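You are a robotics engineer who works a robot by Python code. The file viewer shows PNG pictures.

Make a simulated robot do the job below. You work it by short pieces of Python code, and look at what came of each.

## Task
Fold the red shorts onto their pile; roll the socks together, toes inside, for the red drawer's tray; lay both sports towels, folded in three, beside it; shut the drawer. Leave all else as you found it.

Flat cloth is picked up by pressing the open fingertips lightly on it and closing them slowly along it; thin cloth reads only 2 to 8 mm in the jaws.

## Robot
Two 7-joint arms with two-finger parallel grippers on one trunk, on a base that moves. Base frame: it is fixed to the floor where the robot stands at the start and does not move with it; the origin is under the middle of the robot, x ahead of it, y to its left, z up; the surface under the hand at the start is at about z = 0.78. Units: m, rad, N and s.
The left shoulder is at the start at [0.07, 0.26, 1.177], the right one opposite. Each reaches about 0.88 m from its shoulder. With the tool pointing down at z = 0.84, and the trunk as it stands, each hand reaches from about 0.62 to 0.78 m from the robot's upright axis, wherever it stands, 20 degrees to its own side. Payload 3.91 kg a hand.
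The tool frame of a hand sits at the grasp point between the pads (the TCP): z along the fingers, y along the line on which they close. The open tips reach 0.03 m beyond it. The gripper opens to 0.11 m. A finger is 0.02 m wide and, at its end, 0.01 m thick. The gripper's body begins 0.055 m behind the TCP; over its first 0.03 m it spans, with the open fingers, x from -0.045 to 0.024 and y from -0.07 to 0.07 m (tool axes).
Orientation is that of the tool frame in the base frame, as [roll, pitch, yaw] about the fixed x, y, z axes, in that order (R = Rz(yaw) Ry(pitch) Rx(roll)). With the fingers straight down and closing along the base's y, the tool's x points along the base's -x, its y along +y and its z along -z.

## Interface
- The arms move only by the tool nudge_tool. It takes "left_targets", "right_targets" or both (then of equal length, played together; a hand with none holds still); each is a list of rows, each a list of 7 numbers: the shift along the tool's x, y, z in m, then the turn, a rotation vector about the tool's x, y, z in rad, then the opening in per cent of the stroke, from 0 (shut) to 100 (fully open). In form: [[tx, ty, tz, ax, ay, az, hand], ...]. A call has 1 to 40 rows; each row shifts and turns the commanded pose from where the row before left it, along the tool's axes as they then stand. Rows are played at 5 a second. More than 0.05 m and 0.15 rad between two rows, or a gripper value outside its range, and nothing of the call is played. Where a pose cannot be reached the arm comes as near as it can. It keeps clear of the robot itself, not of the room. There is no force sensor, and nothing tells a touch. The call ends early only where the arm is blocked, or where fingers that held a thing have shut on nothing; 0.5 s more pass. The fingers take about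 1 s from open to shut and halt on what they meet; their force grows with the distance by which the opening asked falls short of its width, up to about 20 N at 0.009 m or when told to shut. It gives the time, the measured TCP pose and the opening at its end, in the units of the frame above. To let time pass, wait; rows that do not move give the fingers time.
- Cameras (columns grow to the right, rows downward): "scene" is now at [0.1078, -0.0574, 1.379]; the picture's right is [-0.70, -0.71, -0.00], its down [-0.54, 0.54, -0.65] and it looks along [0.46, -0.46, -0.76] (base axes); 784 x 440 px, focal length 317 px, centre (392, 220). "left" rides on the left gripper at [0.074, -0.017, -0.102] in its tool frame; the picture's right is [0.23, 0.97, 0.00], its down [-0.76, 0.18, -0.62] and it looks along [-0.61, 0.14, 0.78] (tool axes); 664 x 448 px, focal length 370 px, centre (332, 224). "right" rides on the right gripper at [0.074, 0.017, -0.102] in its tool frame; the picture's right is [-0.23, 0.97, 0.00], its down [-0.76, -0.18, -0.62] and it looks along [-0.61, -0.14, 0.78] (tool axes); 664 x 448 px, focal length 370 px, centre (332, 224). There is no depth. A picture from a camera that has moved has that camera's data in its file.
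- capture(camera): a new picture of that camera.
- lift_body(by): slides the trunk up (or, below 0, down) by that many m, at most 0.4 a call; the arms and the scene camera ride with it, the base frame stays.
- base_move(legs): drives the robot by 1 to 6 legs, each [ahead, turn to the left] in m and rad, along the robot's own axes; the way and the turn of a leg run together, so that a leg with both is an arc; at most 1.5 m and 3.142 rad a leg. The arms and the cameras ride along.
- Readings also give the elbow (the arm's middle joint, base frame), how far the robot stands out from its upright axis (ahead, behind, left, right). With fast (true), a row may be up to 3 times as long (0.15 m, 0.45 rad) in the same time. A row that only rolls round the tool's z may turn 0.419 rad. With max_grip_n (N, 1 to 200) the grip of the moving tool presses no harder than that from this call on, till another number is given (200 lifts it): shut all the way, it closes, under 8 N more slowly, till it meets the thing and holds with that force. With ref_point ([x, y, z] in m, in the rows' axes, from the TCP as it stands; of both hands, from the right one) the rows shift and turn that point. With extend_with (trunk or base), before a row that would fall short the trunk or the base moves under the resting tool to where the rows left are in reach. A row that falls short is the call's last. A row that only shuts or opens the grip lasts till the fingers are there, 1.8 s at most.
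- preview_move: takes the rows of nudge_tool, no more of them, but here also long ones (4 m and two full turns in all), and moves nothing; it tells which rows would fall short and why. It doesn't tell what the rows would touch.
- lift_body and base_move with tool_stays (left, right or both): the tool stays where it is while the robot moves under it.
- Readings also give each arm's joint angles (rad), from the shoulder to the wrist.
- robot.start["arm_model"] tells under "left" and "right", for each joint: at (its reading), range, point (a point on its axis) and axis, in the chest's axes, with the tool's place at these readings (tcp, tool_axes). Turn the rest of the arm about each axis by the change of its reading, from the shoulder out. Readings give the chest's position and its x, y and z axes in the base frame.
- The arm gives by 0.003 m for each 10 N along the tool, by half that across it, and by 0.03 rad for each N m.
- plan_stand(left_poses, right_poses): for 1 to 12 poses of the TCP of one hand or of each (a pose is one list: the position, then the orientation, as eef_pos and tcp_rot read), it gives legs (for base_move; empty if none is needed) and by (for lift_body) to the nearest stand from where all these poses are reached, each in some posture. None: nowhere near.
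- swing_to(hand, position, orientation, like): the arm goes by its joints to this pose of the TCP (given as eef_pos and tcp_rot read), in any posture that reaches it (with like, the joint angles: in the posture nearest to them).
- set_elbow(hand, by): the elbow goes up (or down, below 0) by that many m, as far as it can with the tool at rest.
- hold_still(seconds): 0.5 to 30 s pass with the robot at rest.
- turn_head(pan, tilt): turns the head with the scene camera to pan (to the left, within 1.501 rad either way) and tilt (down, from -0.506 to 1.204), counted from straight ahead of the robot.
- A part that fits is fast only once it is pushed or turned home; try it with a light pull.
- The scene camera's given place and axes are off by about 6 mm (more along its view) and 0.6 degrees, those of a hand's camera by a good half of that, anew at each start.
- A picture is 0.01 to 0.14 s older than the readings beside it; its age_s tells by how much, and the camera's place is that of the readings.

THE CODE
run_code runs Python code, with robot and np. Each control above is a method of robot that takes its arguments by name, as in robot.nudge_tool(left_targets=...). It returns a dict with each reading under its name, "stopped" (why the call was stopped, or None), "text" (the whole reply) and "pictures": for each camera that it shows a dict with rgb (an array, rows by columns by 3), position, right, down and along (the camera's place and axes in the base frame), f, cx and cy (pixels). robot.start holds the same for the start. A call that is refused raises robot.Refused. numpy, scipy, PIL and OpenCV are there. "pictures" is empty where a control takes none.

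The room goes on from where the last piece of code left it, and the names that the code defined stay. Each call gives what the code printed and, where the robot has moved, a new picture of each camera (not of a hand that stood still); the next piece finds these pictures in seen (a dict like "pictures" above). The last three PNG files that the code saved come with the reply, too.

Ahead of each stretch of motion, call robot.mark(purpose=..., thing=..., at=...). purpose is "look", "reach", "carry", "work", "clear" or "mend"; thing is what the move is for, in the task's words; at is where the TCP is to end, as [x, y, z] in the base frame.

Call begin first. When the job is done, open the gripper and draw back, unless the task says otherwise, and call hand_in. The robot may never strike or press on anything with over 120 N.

Request:
begin()

```text
The code runs in /workdir/runs/start0.
time: 0.0
left_eef_pos: [0.3143, -0.0407, 1.0108]
left_tcp_rot: [3.14, 0.0, -3.142]
left_opening: 0.1101
left_joint angles: [2.096, -0.152, -1.688, 2.121, -1.122, 0.339, -2.395]
left_elbow: [0.391, 0.173, 1.359]
right_eef_pos: [0.3366, -0.471, 1.0173]
right_tcp_rot: [3.138, 0.0, 3.138]
right_opening: 0.1101
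right_joint angles: [-0.192, 2.14, 0.093, 2.306, -1.089, 0.323, 2.473]
right_elbow: [0.139, -0.578, 1.373]
trunk travel left (down, up): [-0.687, 0.253]
robot x, y, heading: [0.0032, 0.0004, -0.005]
stands out: [0.48, 0.28, 0.32, 0.66]
chest position: [0.0001, -0.0003, 1.1764]
chest axes: [[1.0, 0.0, -0.0001], [0.0, 1.0, 0.0003], [0.0001, -0.0003, 1.0]]
head pan, tilt: [-0.78, 0.866]
at 0 s; pictures: scene, right, left
```

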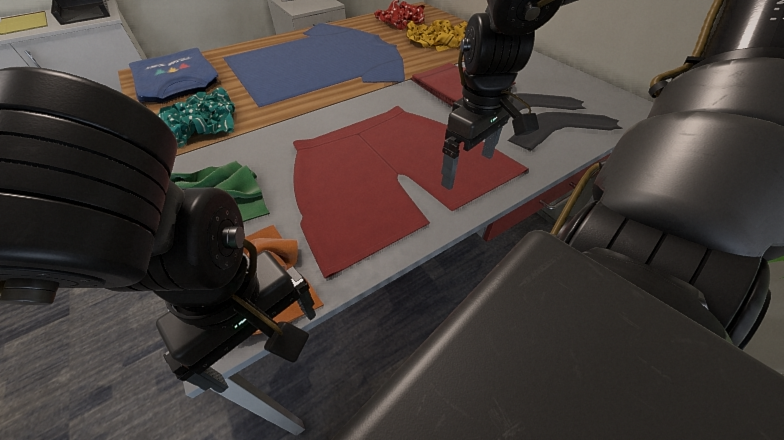

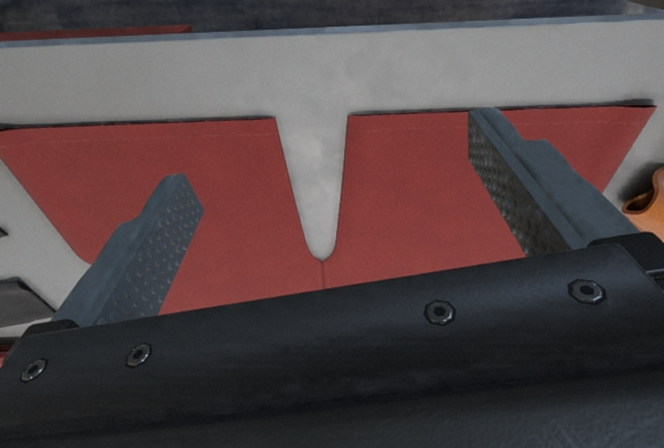

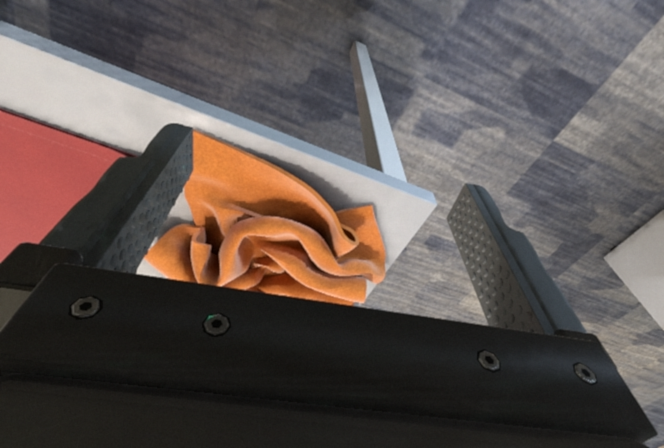

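```python
import numpy as np, cv2, json
from PIL import Image
print(robot.start.keys())
for k,v in robot.start.items():
    if k not in ('pictures','text'): print(k, v)
for n,p in robot.start['pictures'].items():
    print(n,{k:(v if k!='rgb' else v.shape) for k,v in p.items()})
def save(p,name,s=2,crop=None):
    im=p['rgb'] if isinstance(p,dict) else p
    if crop: im=im[crop[1]:crop[3],crop[0]:crop[2]]
    Image.fromarray(im).resize((int(im.shape[1]*s),int(im.shape[0]*s)),Image.LANCZOS).save(name)
save(robot.start['pictures']['scene'],'s0.png',2.4)
print([m for m in dir(robot) if not m.startswith('_')])
```

```text
dict_keys(['stopped', 'text', 'time', 'left_eef_pos', 'left_tcp_rot', 'left_opening', 'left_joint angles', 'left_elbow', 'right_eef_pos', 'right_tcp_rot', 'right_opening', 'right_joint angles', 'right_elbow', 'trunk travel left (down, up)', 'robot x, y, heading', 'stands out', 'chest position', 'chest axes', 'head pan, tilt', 'pictures', 'arm_model'])
stopped None
time 0.0
left_eef_pos [0.3143, -0.0407, 1.0108]
left_tcp_rot [3.14, 0.0, -3.142]
left_opening 0.1101
left_joint angles [2.096, -0.152, -1.688, 2.121, -1.122, 0.339, -2.395]
left_elbow [0.391, 0.173, 1.359]
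right_eef_pos [0.3366, -0.471, 1.0173]
right_tcp_rot [3.138, 0.0, 3.138]
right_opening 0.1101
right_joint angles [-0.192, 2.14, 0.093, 2.306, -1.089, 0.323, 2.473]
right_elbow [0.139, -0.578, 1.373]
trunk travel left (down, up) [-0.687, 0.253]
robot x, y, heading [0.0032, 0.0004, -0.005]
stands out [0.48, 0.28, 0.32, 0.66]
chest position [0.0001, -0.0003, 1.1764]
chest axes [[1.0, 0.0, -0.0001], [0.0, 1.0, 0.0003], [0.0001, -0.0003, 1.0]]
head pan, tilt [-0.78, 0.866]
arm_model {'left': {'at': [2.09649, -0.15097, -1.68773, 2.12058, -1.12312, 0.33772, -2.39442], 'range': [[-1.15192, 2.96706], [-0.40143, 2.56563], [-2.56563, 2.56563], [0.03491, 2.51327], [-1.46608, 1.46608], [-2.00713, 2.00713], [-3.00197, 3.00197]], 'point': [[0.0699, 0.1881, 0.0], [0.0699, 0.2605, 0.0], [0.1669, 0.2434, 0.0563], [0.3912, 0.1731, 0.1824], [0.295, -0.0228, 0.0977], [0.3139, -0.0402, 0.0245], [0.3139, -0.0402, -0.0305]], 'axis': [[0.0, -1.0, 0.0003], [-0.5019, 0.0002, 0.8649], [-0.8551, 0.1503, -0.4963], [0.5137, 0.1152, -0.8502], [-0.6922, 0.6411, -0.3314], [0.6794, 0.7338, 0.0007], [-0.0004, -0.0005, 1.0]], 'slides': [False, False, False, False, False, False, False], 'tcp': [0.314, -0.0402, -0.1655], 'tool_axes': [[-1.0, -0.0003, -0.0004], [-0.0003, 1.0, 0.0005], [0.0004, 0.0005, -1.0]]}, 'right': {'at': [-0.19111, 2.13908, 0.09233, 2.30628, -1.08856, 0.32376, 2.47278], 'range': [[-1.15192, 2.96706], [-0.40143, 2.56563], [-2.56563, 2.56563], [0.03491, 2.51327], [-1.46608, 1.46608], [-2.00713, 2.00713], [-3.00197, 3.00197]], 'point': [[0.0699, -0.1875, 0.0001], [0.0699, -0.2598, 0.0001], [0.0815, -0.3555, 0.0602], [0.1393, -0.5772, 0.1967], [0.3171, -0.4558, 0.1048], [0.3364, -0.4709, 0.0312], [0.3364, -0.4708, -0.0238]], 'axis': [[0.0, -1.0, 0.0003], [-0.9818, 0.0, 0.1898], [0.1022, -0.8427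, 0.5286], [0.0687, 0.5361, 0.8414], [0.7416, -0.5915, 0.3163], [0.623, 0.7822, 0.002], [-0.0002, 0.0027, -1.0]], 'slides': [False, False, False, False, False, False, False], 'tcp': [0.3364, -0.4704, -0.1588], 'tool_axes': [[-1.0, 0.0038, 0.0002], [0.0038, 1.0, 0.0027], [-0.0002, 0.0027, -1.0]]}}
scene {'position': array([ 0.1078, -0.0574,  1.379 ]), 'right': array([-7.033e-01, -7.109e-01, -1.000e-04]), 'down': array([-0.5418,  0.5361, -0.6474]), 'along': array([ 0.4603, -0.4553, -0.7622]), 'f': 317.4, 'cx': 392.0, 'cy': 220.0, 'age_s': 0.033, 'rgb': (440, 784, 3)}
right {'position': array([ 0.2627, -0.4527,  1.1196]), 'right': array([0.2298, 0.9733, 0.0038]), 'down': array([ 0.7617, -0.1823,  0.6218]), 'along': array([ 0.6059, -0.1399, -0.7832]), 'f': 369.5, 'cx': 332.0, 'cy': 224.0, 'age_s': 0.015, 'rgb': (448, 664, 3)}
left {'position': array([ 0.2398, -0.0588,  1.1128]), 'right': array([-0.2286,  0.9735,  0.0018]), 'down': array([0.7616, 0.1776, 0.6232]), 'along': array([ 0.6064,  0.1439, -0.782 ]), 'f': 369.5, 'cx': 332.0, 'cy': 224.0, 'age_s': 0.04, 'rgb': (448, 664, 3)}
['Refused', 'start']
at 0 s; pictures: s0.png
```

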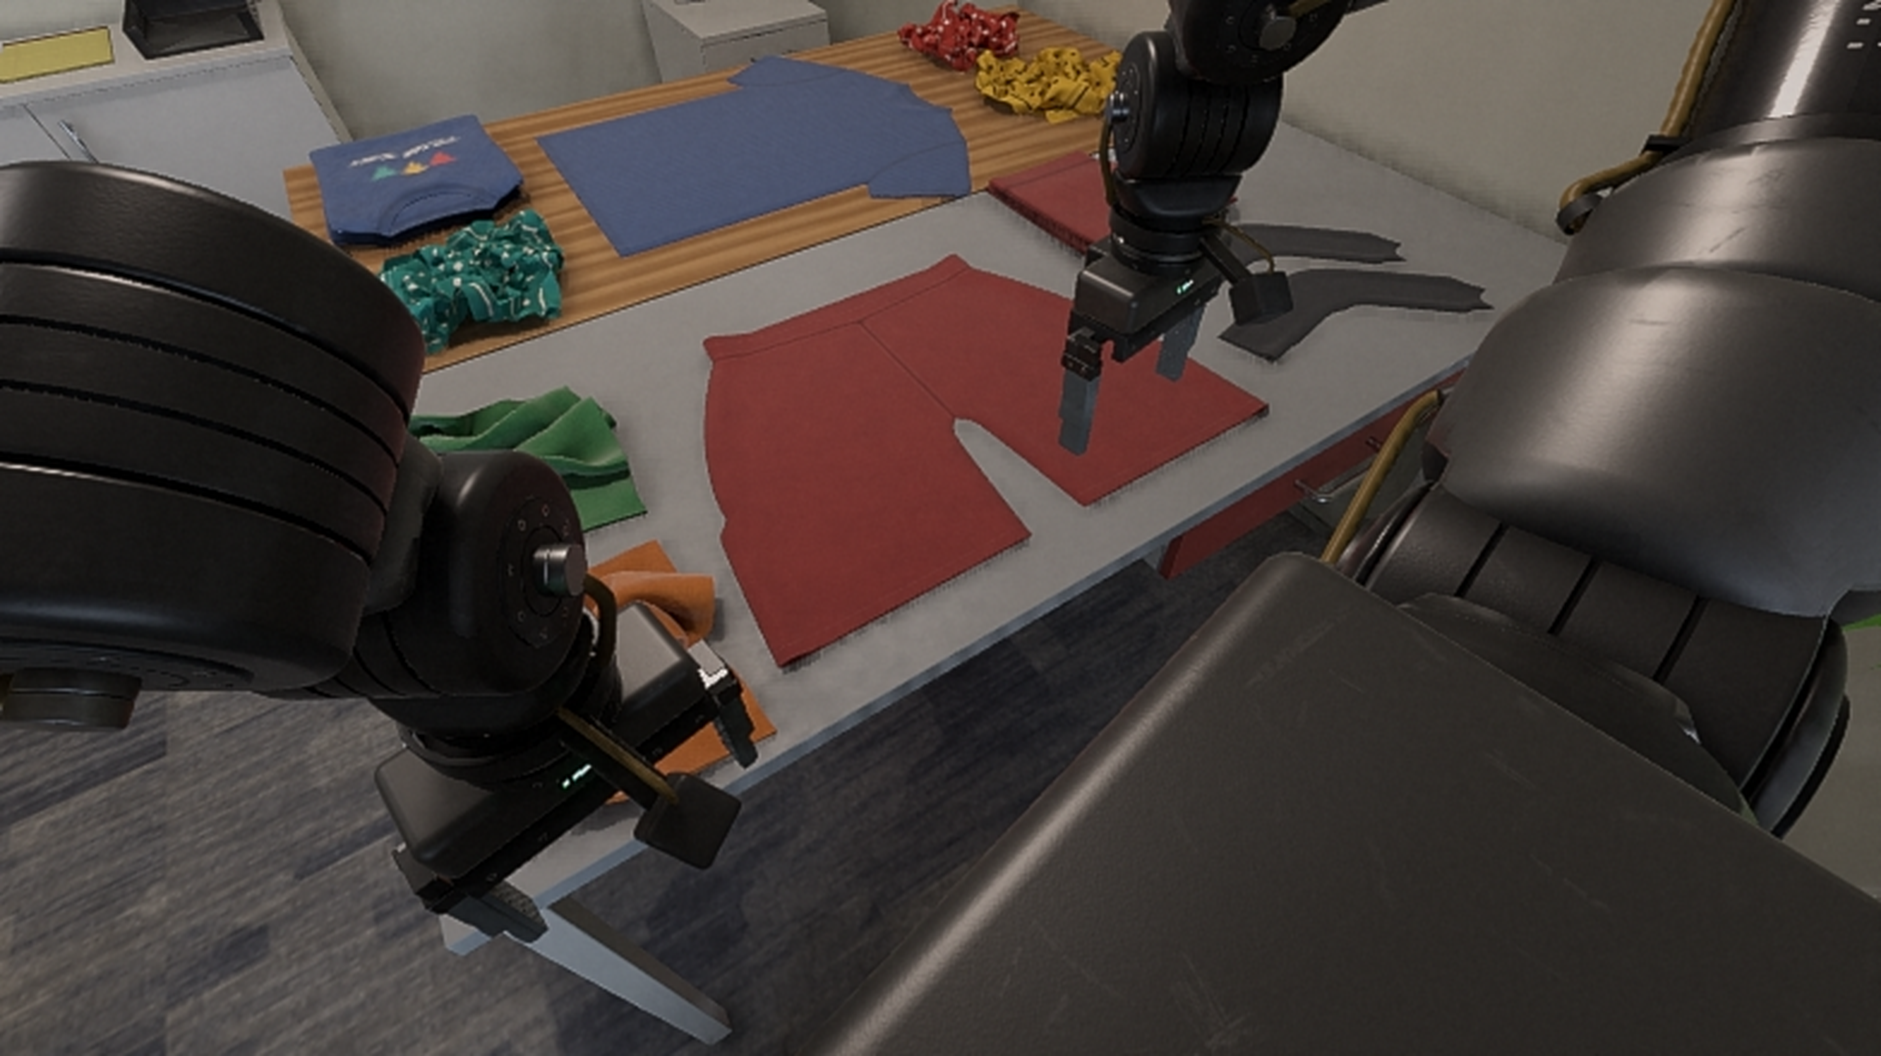

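```python
from scipy.spatial.transform import Rotation as Rot
def ray(p,u,v):
    d=np.array(p['along'])+np.array(p['right'])*(u-p['cx'])/p['f']+np.array(p['down'])*(v-p['cy'])/p['f']
    return d/np.linalg.norm(d)
def px2(p,u,v,z=0.78):
    d=ray(p,u,v); o=np.array(p['position']); return o+d*(z-o[2])/d[2]
def proj(p,X):
    X=np.asarray(X,float); d=X-np.array(p['position'])
    a=d@np.array(p['along'])
    return np.stack([p['cx']+p['f']*(d@np.array(p['right']))/a, p['cy']+p['f']*(d@np.array(p['down']))/a],-1),a
def tri(obs):
    A=np.zeros((3,3));b=np.zeros(3)
    for p,u,v in obs:
        d=ray(p,u,v);M=np.eye(3)-np.outer(d,d);A+=M;b+=M@np.array(p['position'])
    X=np.linalg.solve(A,b)
    return X,[np.round(proj(p,X)[0]-[u,v],1) for p,u,v in obs]
def ortho(p,name,xr=(0.2,1.0),yr=(-1.4,0.2),z=0.78,res=1000,grid=0.1):
    # up = +x, left = +y
    H=int((xr[1]-xr[0])*res);W=int((yr[1]-yr[0])*res)
    xs=xr[1]-(np.arange(H)+.5)/res; ys=yr[1]-(np.arange(W)+.5)/res
    X,Y=np.meshgrid(xs,ys,indexing='ij')
    P=np.stack([X,Y,np.full_like(X,z)],-1)
    uv,a=proj(p,P); uv[a<=0]=-100
    im=cv2.remap(p['rgb'],(uv[...,0]-.5).astype(np.float32),(uv[...,1]-.5).astype(np.float32),cv2.INTER_CUBIC)
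    im=np.ascontiguousarray(im)
    if grid:
        ov=im.copy()
        for x in np.arange(np.ceil(xr[0]/grid-1e-6)*grid,xr[1]+1e-6,grid):
            r=int((xr[1]-x)*res);cv2.line(ov,(0,r),(W,r),(0,255,255),1);cv2.putText(im,f'{x:.2f}',(2,r-2),0,.45,(255,255,0),1);cv2.putText(ov,f'{x:.2f}',(2,r-2),0,.45,(255,255,0),1)
        for y in np.arange(np.ceil(yr[0]/grid-1e-6)*grid,yr[1]+1e-6,grid):
            c=int((yr[1]-y)*res);cv2.line(ov,(c,0),(c,H),(0,255,255),1);cv2.putText(im,f'{y:.2f}',(c+2,12),0,.45,(255,255,0),1);cv2.putText(ov,f'{y:.2f}',(c+2,12),0,.45,(255,255,0),1)
        im=cv2.addWeighted(im,.7,ov,.3,0)
    if name: Image.fromarray(im).save(name)
    return im
P0=robot.start['pictures']
ortho(P0['scene'],'o0.png',xr=(0.1,1.2),yr=(-1.7,0.2),res=900)
ortho(P0['right'],'o1.png',xr=(0.2,0.8),yr=(-0.9,-0.1),res=1200)
ortho(P0['left'],'o2.png',xr=(0.2,0.8),yr=(-0.4,0.3),res=1200)
```

```text
at 0 s; pictures: o0.png, o1.png, o2.png
```

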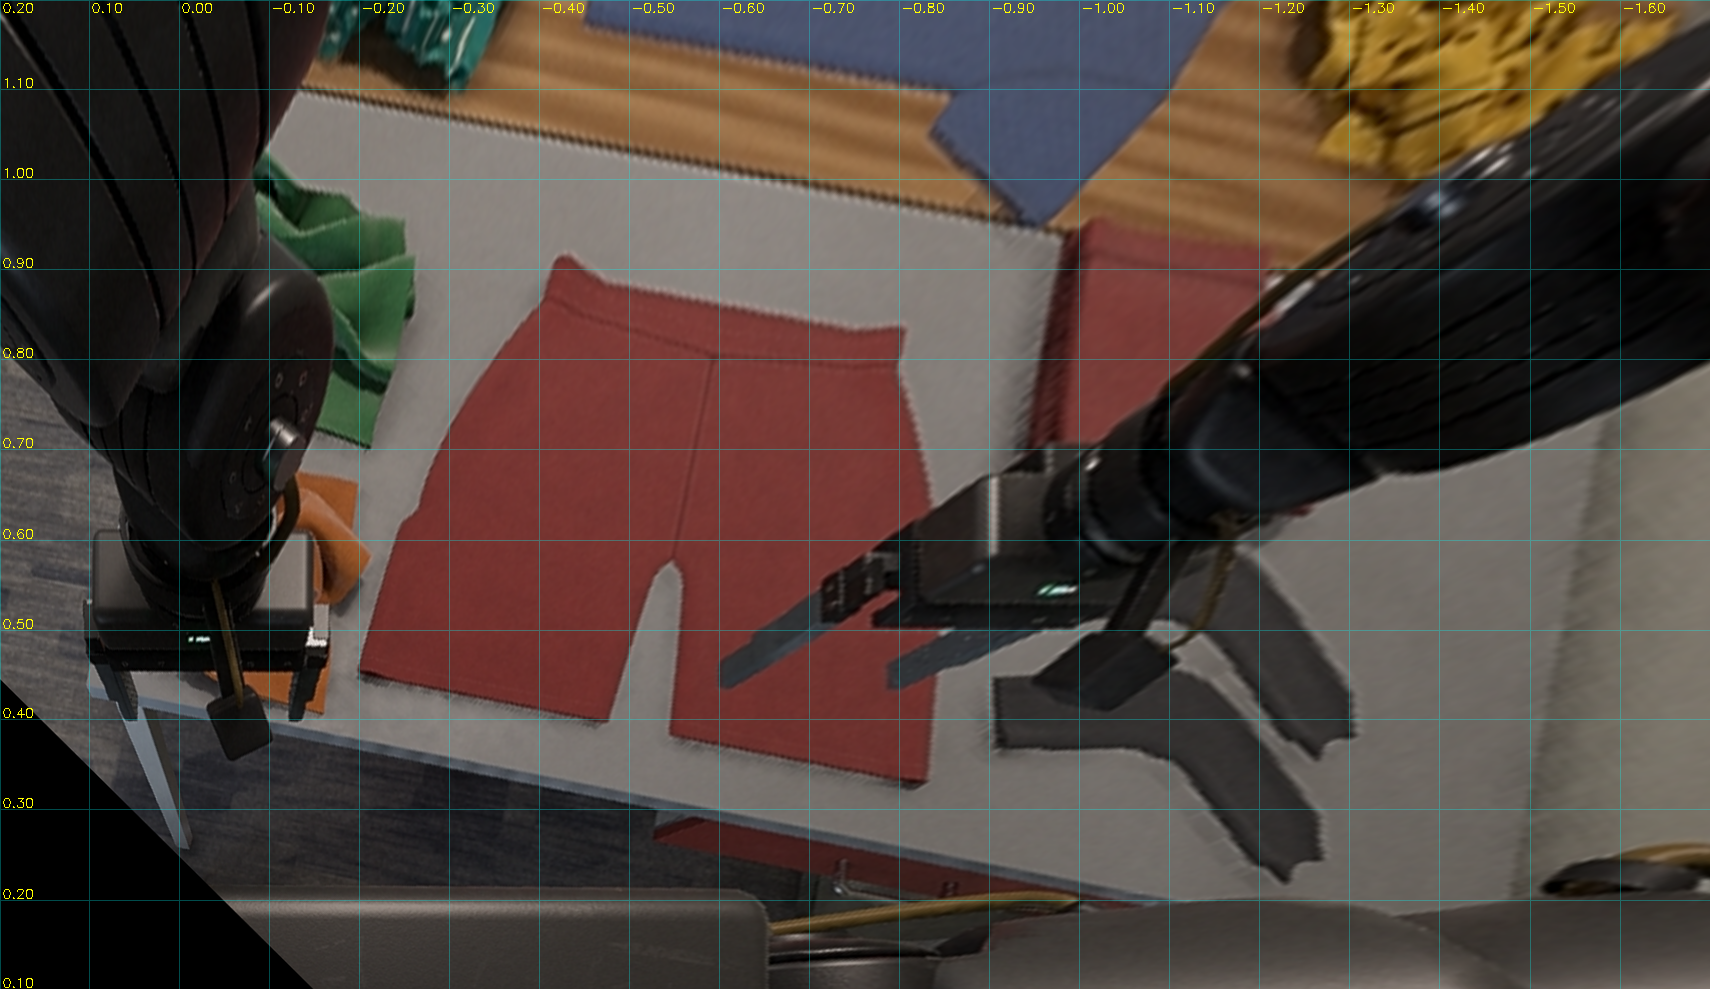

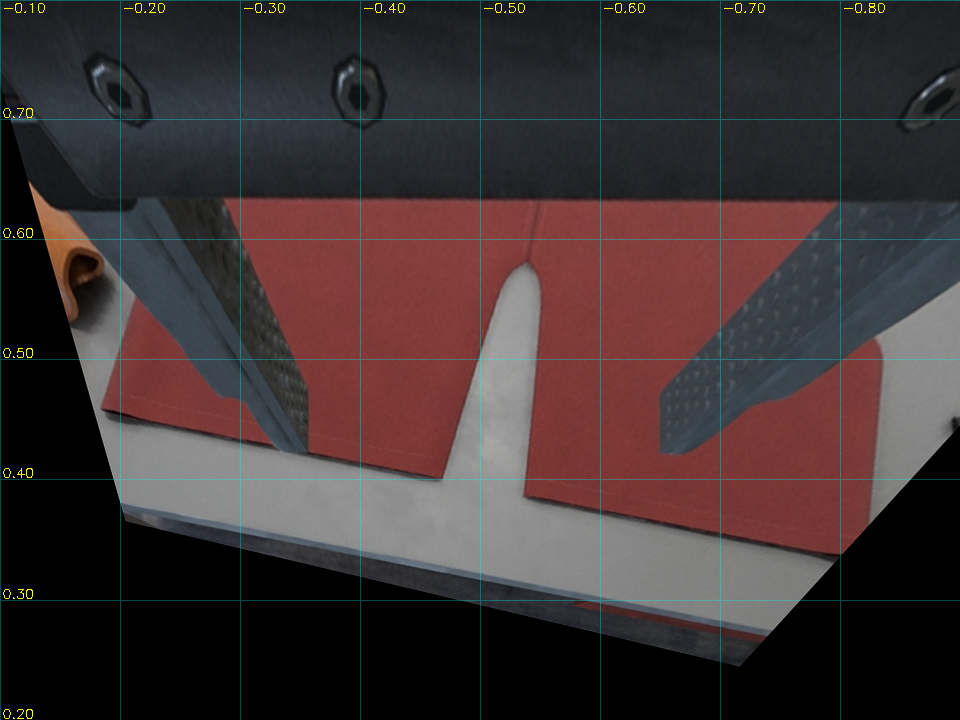

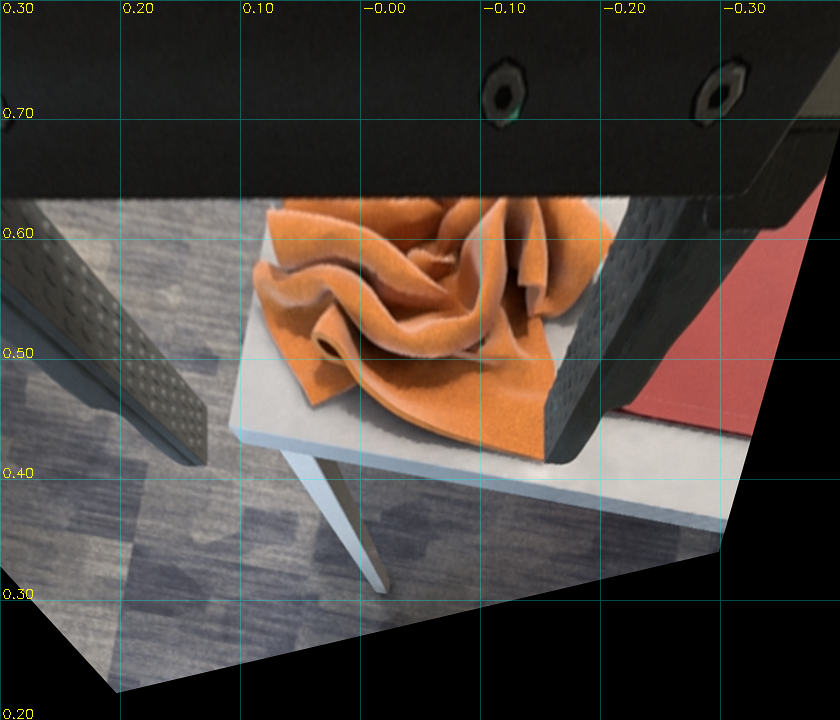

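```python
robot.mark(purpose="look",thing="red drawer and the floor before the table",at=robot.start['right_eef_pos'])
r=robot.turn_head(pan=-1.5,tilt=0.75)
print(r['text'])
c=robot.capture(camera='scene'); P1=c['pictures']['scene']
save(P1,'s1.png',2.2)
```

```text
time: 1.5
left_eef_pos: [0.3143, -0.0407, 1.0108]
left_tcp_rot: [3.14, 0.0, -3.142]
left_opening: 0.1101
left_joint angles: [2.096, -0.152, -1.688, 2.121, -1.122, 0.339, -2.395]
left_elbow: [0.391, 0.173, 1.359]
right_eef_pos: [0.3366, -0.471, 1.0173]
right_tcp_rot: [3.138, 0.0, 3.138]
right_opening: 0.1101
right_joint angles: [-0.192, 2.14, 0.093, 2.306, -1.089, 0.323, 2.473]
right_elbow: [0.139, -0.578, 1.373]
trunk travel left (down, up): [-0.687, 0.253]
robot x, y, heading: [0.0032, 0.0004, -0.005]
stands out: [0.48, 0.28, 0.32, 0.66]
chest position: [0.0001, -0.0003, 1.1764]
chest axes: [[1.0, 0.0, -0.0001], [0.0, 1.0, 0.0003], [0.0001, -0.0003, 1.0]]
head pan, tilt: [-1.499, 0.749]
at 1 s; pictures: scene, s1.png
```

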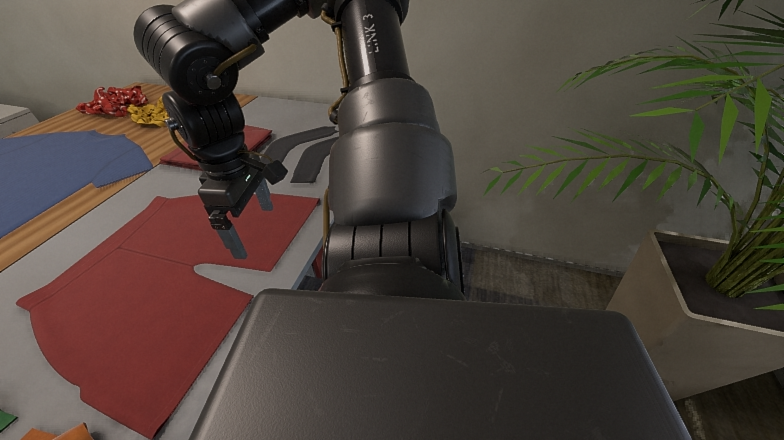

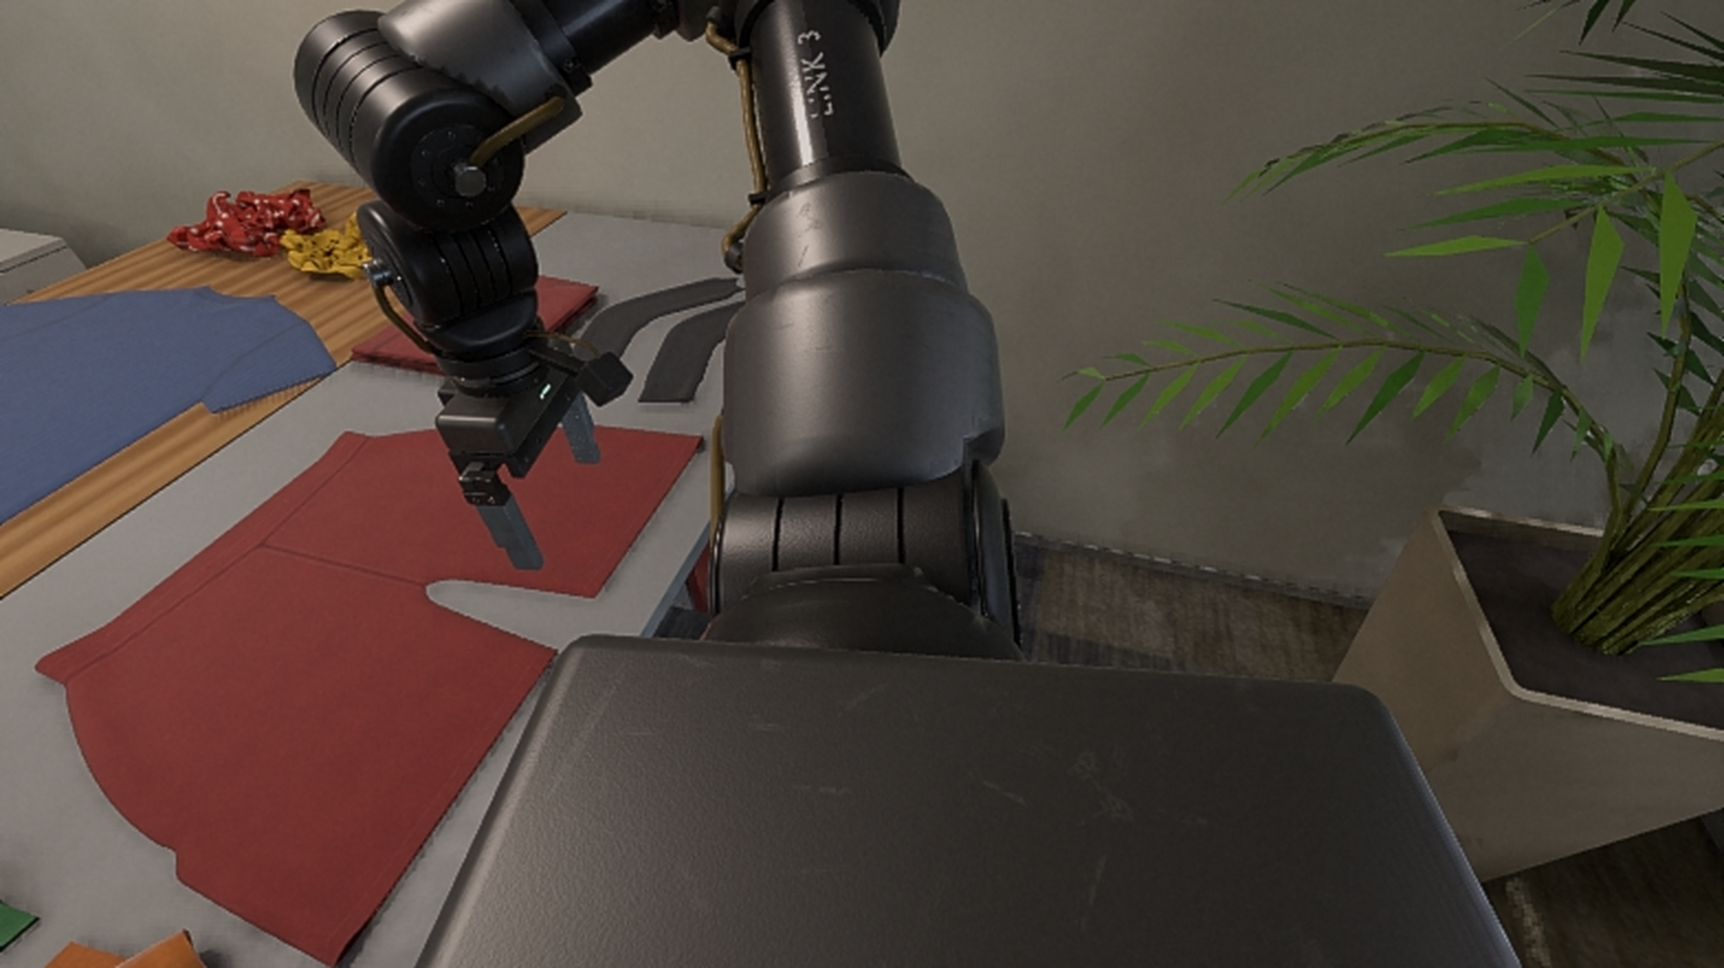

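```python
for nm,(u,v),z in [('wall1',(1020,535),0),('wall2',(1365,605),0),('potbottom1',(1485,880),0),('potbottom2',(1724,815),0),('potTop near',(1510,690),0.55),('potTop far',(1440,512),0.55),('potTop near',(1510,690),0.7),('potTop far',(1440,512),0.7),('leaf tip',(1065,375),1.0),('leaf tip',(1065,375),0.8),('leaf2',(1230,195),1.2)]:
    print(nm,z,px2(P1,u/2.2,v/2.2,z).round(3))
ortho(P1,'o1.png',xr=(0.1,1.2),yr=(-1.7,0.2),res=900)
AM=robot.start['arm_model']
def fk(h,q,full=False):
    m=AM[h]; R=np.eye(3); t=np.zeros(3); pts=[];axs=[]
    for i in range(7):
        p=np.array(m['point'][i]);a=np.array(m['axis'][i]);a=a/np.linalg.norm(a)
        pts.append(R@p+t);axs.append(R@a)
        th=q[i]-m['at'][i];K=np.array([[0,-a[2],a[1]],[a[2],0,-a[0]],[-a[1],a[0],0]])
        Ri=np.eye(3)+np.sin(th)*K+(1-np.cos(th))*K@K
        t=t+R@(p-Ri@p);R=R@Ri
    pos=R@np.array(m['tcp'])+t; Rt=R@np.array(m['tool_axes']).T
    return (pos,Rt,np.array(pts),np.array(axs)) if full else (pos,Rt)
for h in ('left','right'):
    print(h,fk(h,robot.start[h+'_joint angles'])[0]); 
    p,R,pts,ax=fk(h,np.zeros(7),True);print(p.round(3),R.round(2),pts.round(3),ax.round(2),sep='\n')
```

```text
wall1 0 [-0.277 -1.405  0.   ]
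wall2 0 [-1.103 -1.229  0.   ]
potbottom1 0 [-1.039 -0.605  0.   ]
potbottom2 0 [-1.567 -0.758  0.   ]
potTop near 0.55 [-0.773 -0.645  0.55 ]
potTop far 0.55 [-0.859 -0.988  0.55 ]
potTop near 0.7 [-0.625 -0.545  0.7  ]
potTop far 0.7 [-0.695 -0.827  0.7  ]
leaf tip 1.0 [-0.101 -0.676  1.   ]
leaf tip 0.8 [-0.182 -0.978  0.8  ]
leaf2 1.2 [-0.17  -0.612  1.2  ]
left [ 0.313231   -0.0402035  -0.16587633]
[ 0.07   0.26  -0.878]
[[-1.  0.  0.]
 [ 0.  1. -0.]
 [-0. -0. -1.]]
[[ 0.07   0.188  0.   ]
 [ 0.07   0.26  -0.   ]
 [ 0.07   0.26  -0.113]
 [ 0.101  0.26  -0.378]
 [ 0.07   0.26  -0.61 ]
 [ 0.07   0.26  -0.688]
 [ 0.07   0.26  -0.743]]
[[ 0. -1.  0.]
 [ 1. -0.  0.]
 [-0.  0.  1.]
 [-0. -1.  0.]
 [ 1. -0.  0.]
 [-0. -1.  0.]
 [-0.  0.  1.]]
right [ 0.33658064 -0.47062342 -0.15868374]
[ 0.07  -0.26  -0.878]
[[-1.  0.  0.]
 [ 0.  1. -0.]
 [-0. -0. -1.]]
[[ 0.07  -0.188  0.   ]
 [ 0.07  -0.26   0.   ]
 [ 0.07  -0.26  -0.114]
 [ 0.101 -0.26  -0.378]
 [ 0.07  -0.26  -0.61 ]
 [ 0.07  -0.26  -0.688]
 [ 0.07  -0.26  -0.743]]
[[ 0. -1.  0.]
 [-1. -0. -0.]
 [ 0. -0. -1.]
 [ 0. -1.  0.]
 [-1.  0. -0.]
 [ 0. -1.  0.]
 [ 0. -0. -1.]]
at 1 s; pictures: o1.png
```

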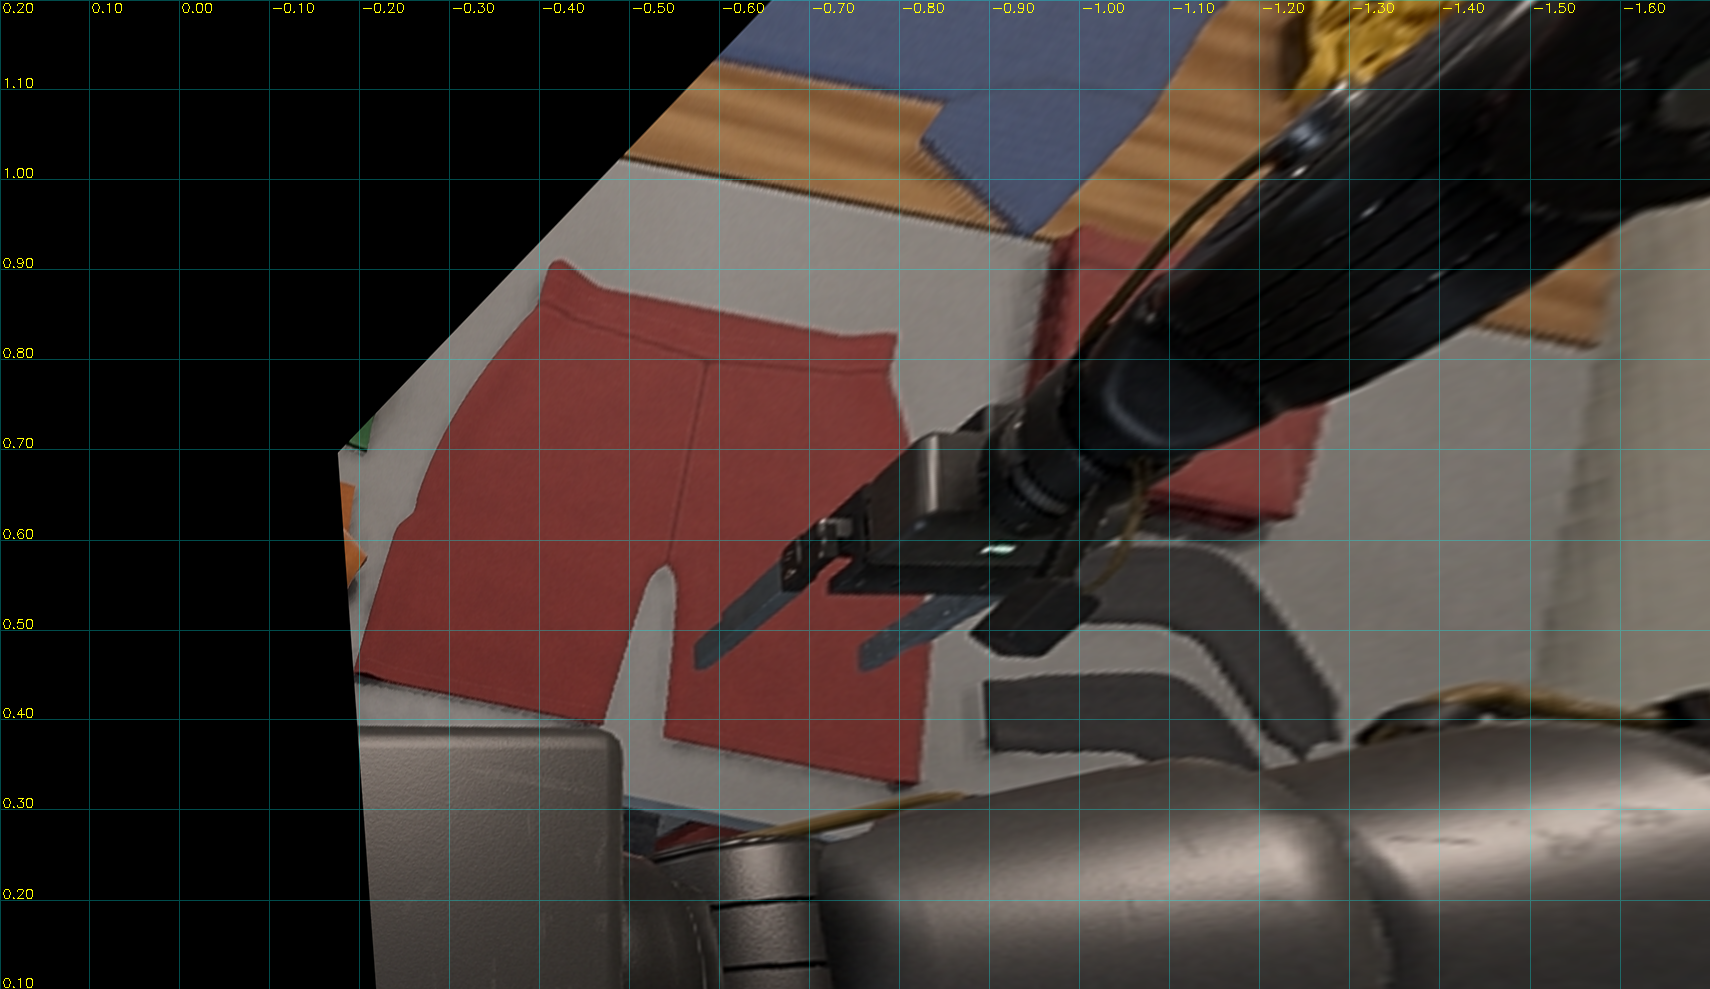

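```python
print({k:v for k,v in P1.items() if k!='rgb'})
save(P0['scene'],'a.png',10,crop=(734,200,784,320))
save(P1,'b.png',6,crop=(470,120,660,230))
# where the P0 green pixel's ray runs in P1
for z in (1.1,1.0,0.9,0.8,0.7,0.6,0.5):
    X=px2(P0['scene'],772,261,z);print(z,X.round(2),proj(P1,X)[0].round(1))
```

```text
{'position': array([ 0.0564, -0.0874,  1.3889]), 'right': array([-9.975e-01, -7.130e-02,  1.000e-04]), 'down': array([-0.0486,  0.6792, -0.7323]), 'along': array([ 0.0522, -0.7305, -0.681 ]), 'f': 317.4, 'cx': 392.0, 'cy': 220.0, 'age_s': 0.047}
1.1 [-0.04 -0.47  1.1 ] [476.3 192.6]
1.0 [-0.09 -0.61  1.  ] [485.2 188.3]
0.9 [-0.15 -0.76  0.9 ] [490.3 185.8]
0.8 [-0.2 -0.9  0.8] [493.7 184.2]
0.7 [-0.25 -1.05  0.7 ] [496.  183.1]
0.6 [-0.31 -1.2   0.6 ] [497.8 182.3]
0.5 [-0.36 -1.34  0.5 ] [499.1 181.6]
at 1 s; pictures: a.png, b.png
```

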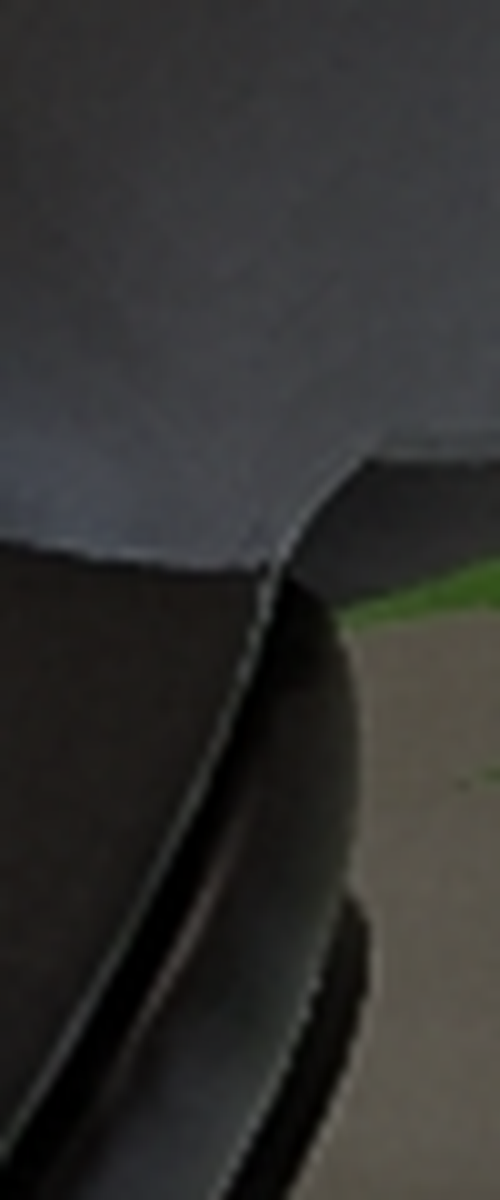

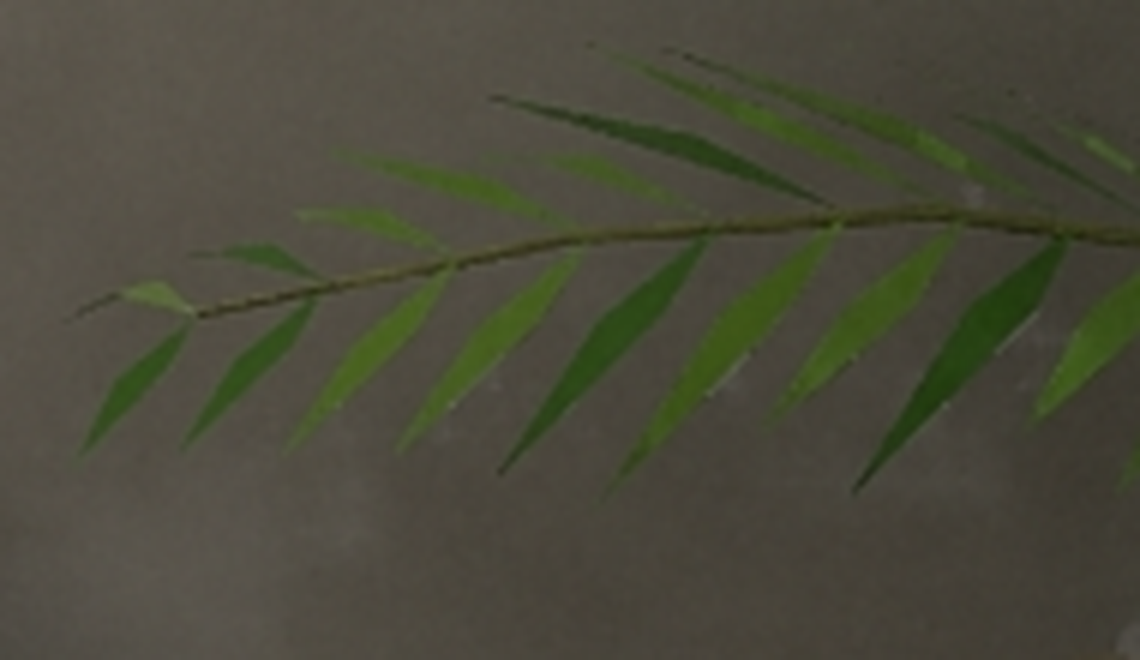

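```python
print(tri([(P0['scene'],780.5,278.5),(P1,500.7,195)]))
print(tri([(P0['scene'],765,263),(P1,483.5,196)]))
# table frame from the table's front edge
e1=px2(P0['left'],437,203); e2=px2(P0['left'],0,33); e3=px2(P0['right'],0,47); e4=px2(P0['right'],660,20)
print(e1,e2,e3,e4)
TH=np.radians(-11.3)
def T2B(u,v,z=None):
    c,s=np.cos(TH),np.sin(TH); r=[c*u-s*v,s*u+c*v]
    return np.array(r if z is None else r+[z])
def B2T(p):
    c,s=np.cos(TH),np.sin(TH); p=np.asarray(p,float); o=p.copy(); o[...,0]=c*p[...,0]+s*p[...,1]; o[...,1]=-s*p[...,0]+c*p[...,1]; return o
print([B2T(e).round(3) for e in (e1,e2,e3,e4)])
def pose(u,v,z): return list(T2B(u,v,z))+[np.pi,0,np.pi+TH]
for L,R in [([pose(0.96,-0.25,0.81)],[pose(0.96,-0.6,0.81)]),([pose(1.07,-0.78,0.85)],[pose(1.07,-0.98,0.85)]),([pose(1.2,-0.25,0.85)],[pose(1.2,-0.6,0.85)])]:
    try:
        r=robot.plan_stand(left_poses=L,right_poses=R);print(r['text'])
    except robot.Refused as e: print('ref',e)
```

```text
(array([-0.17845346, -0.7558209 ,  0.87530748]), [array([0. , 0.9]), array([-0.4, -0.6])])
(array([-0.0769912 , -0.56026278,  1.02425895]), [array([0.5, 3.1]), array([-1.3, -1.8])])
[0.4427434  0.10841076 0.78      ] [ 0.36564075 -0.30637931  0.78      ] [ 0.27351868 -0.74301756  0.78      ] [ 0.38043073 -0.20332432  0.78      ]
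[array([0.413, 0.193, 0.78 ]), array([ 0.419, -0.229,  0.78 ]), array([ 0.414, -0.675,  0.78 ]), array([ 0.413, -0.125,  0.78 ])]
legs: [[0.0, -0.675], [0.4802, 0.0], [0.0, 0.414]]
by: 0.0
legs: [[0.0, -1.36], [1.0738, 0.0], [0.0, 1.36]]
by: -0.1
legs: None
by: None
at 1 s; pictures: scene
```

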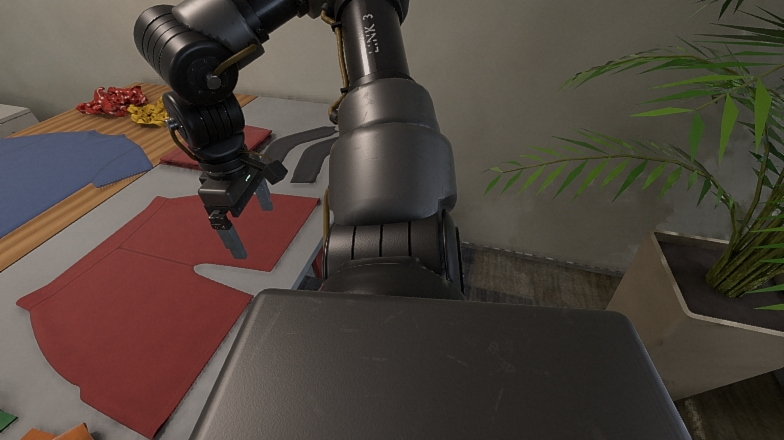

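```python
def legs2pose(legs,x=0.0032,y=0.0004,h=-0.005):
    for a,t in legs:
        if abs(t)<1e-6: x+=a*np.cos(h);y+=a*np.sin(h)
        else: x+=a/t*(np.sin(h+t)-np.sin(h)); y+=-a/t*(np.cos(h+t)-np.cos(h)); h+=t
    return B2T([x,y]).round(3),round(np.degrees(h-TH),1)
for uu in (1.04,1.1,1.13,1.16):
    r=robot.plan_stand(left_poses=[pose(uu,-0.2,0.81)],right_poses=[pose(uu,-0.6,0.81)]);print(uu,r['legs'],r['by'],legs2pose(r['legs']) if r['legs'] else None)
for uu in (1.04,1.1,1.16):
    r=robot.plan_stand(left_poses=[pose(uu,-0.2,1.1)],right_poses=[pose(uu,-0.6,1.1)]);print(uu,r['legs'],r['by'],legs2pose(r['legs']) if r['legs'] else None)
```

```text
1.04 [[0.0, -0.785], [0.5303, 0.0], [0.0, 0.524]] -0.1 (array([ 0.443, -0.295]), np.float64(-3.9))
1.1 [[0.0, -0.785], [0.5303, 0.0], [0.0, 0.524]] -0.1 (array([ 0.443, -0.295]), np.float64(-3.9))
1.13 None None None
1.16 None None None
1.04 [[0.0, -0.785], [0.5303, 0.0], [0.0, 0.524]] 0.1 (array([ 0.443, -0.295]), np.float64(-3.9))
1.1 [[0.0, -0.785], [0.5303, 0.0], [0.0, 0.524]] 0.1 (array([ 0.443, -0.295]), np.float64(-3.9))
1.16 None None None
at 1 s; pictures: scene
```

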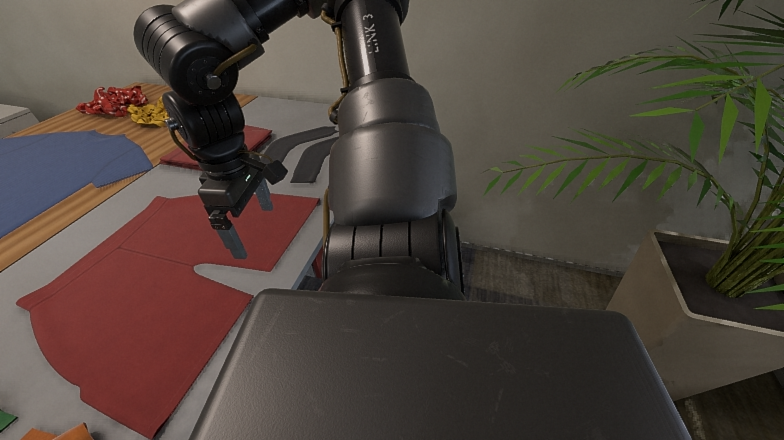

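```python
def orthoT(p,name,ur=(0.35,1.15),vr=(-1.3,0.25),z=0.78,res=1100,grid=0.1,pts=None,gain=1.0):
    H=int(round((ur[1]-ur[0])*res));W=int(round((vr[1]-vr[0])*res))
    us=ur[1]-(np.arange(H)+.5)/res; vs=vr[1]-(np.arange(W)+.5)/res
    U,V=np.meshgrid(us,vs,indexing='ij');c,s=np.cos(TH),np.sin(TH)
    P=np.stack([c*U-s*V,s*U+c*V,np.full_like(U,z)],-1)
    uv,a=proj(p,P); uv[a<=0]=-100
    im=cv2.remap(p['rgb'],(uv[...,0]-.5).astype(np.float32),(uv[...,1]-.5).astype(np.float32),cv2.INTER_CUBIC)
    if gain!=1: im=np.clip(im.astype(float)*gain,0,255).astype(np.uint8)
    im=np.ascontiguousarray(im)
    if grid:
        ov=im.copy()
        for x in np.arange(np.ceil(ur[0]/grid-1e-6)*grid,ur[1]+1e-6,grid):
            r=int((ur[1]-x)*res);cv2.line(ov,(0,r),(W,r),(0,255,255),1)
            for I in (im,ov): cv2.putText(I,f'{x:.2f}',(2,r-2),0,.45,(255,255,0),1)
        for y in np.arange(np.ceil(vr[0]/grid-1e-6)*grid,vr[1]+1e-6,grid):
            cc=int((vr[1]-y)*res);cv2.line(ov,(cc,0),(cc,H),(0,255,255),1)
            for I in (im,ov): cv2.putText(I,f'{y:.2f}',(cc+2,12),0,.45,(255,255,0),1)
        im=cv2.addWeighted(im,.75,ov,.25,0)
    for q in (pts if pts is not None else []):
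        cv2.circle(im,(int((vr[1]-q[1])*res),int((ur[1]-q[0])*res)),4,(0,255,0),1)
    if name: Image.fromarray(im).save(name)
    return im
def pxT(p,u,v,z=0.78): return B2T(px2(p,u,v,z))
S=P0['scene']
pairs={'crotch':((958/2.4,419/2.4),(323,260),(428/2.2,587/2.2)),'inL':((1030/2.4,536/2.4),(349,114),(557/2.2,651/2.2)),'inR':((1086/2.4,505/2.4),(275,117),(598/2.2,597/2.2)),'outL':((781/2.4,667/2.4),(656,105),(335/2.2,965/2.2))}
for k,(a,b,c) in pairs.items():
    X,e=tri([(S,*a),(P0['right'],*b),(P1,*c)]);print(k,B2T(X).round(3),e)
orthoT(S,'o0.png')
orthoT(P1,'o1.png',z=0.81,ur=(0.6,1.2),vr=(-1.2,-0.6),res=1400,gain=1.4)
orthoT(S,'o2.png',z=0.81,ur=(0.6,1.2),vr=(-1.2,-0.6),res=1400,gain=1.4)
```

```text
crotch [ 0.656 -0.413  0.795] [array([-0.4,  0.6]), array([ 0.1, -2.3]), array([-0.9, -1.6])]
inL [ 0.479 -0.381  0.786] [array([-0.3,  0.3]), array([-0.8, -2.2]), array([-0.9, -0.6])]
inR [ 0.475 -0.45   0.791] [array([-0.5,  1. ]), array([-2.2, -4.1]), array([-1.9, -1.2])]
outL [ 0.478 -0.103  0.791] [array([-0.8,  0.4]), array([-0.2, -2.8]), array([-0.7, -1.7])]
at 1 s; pictures: o0.png, o1.png, o2.png
```

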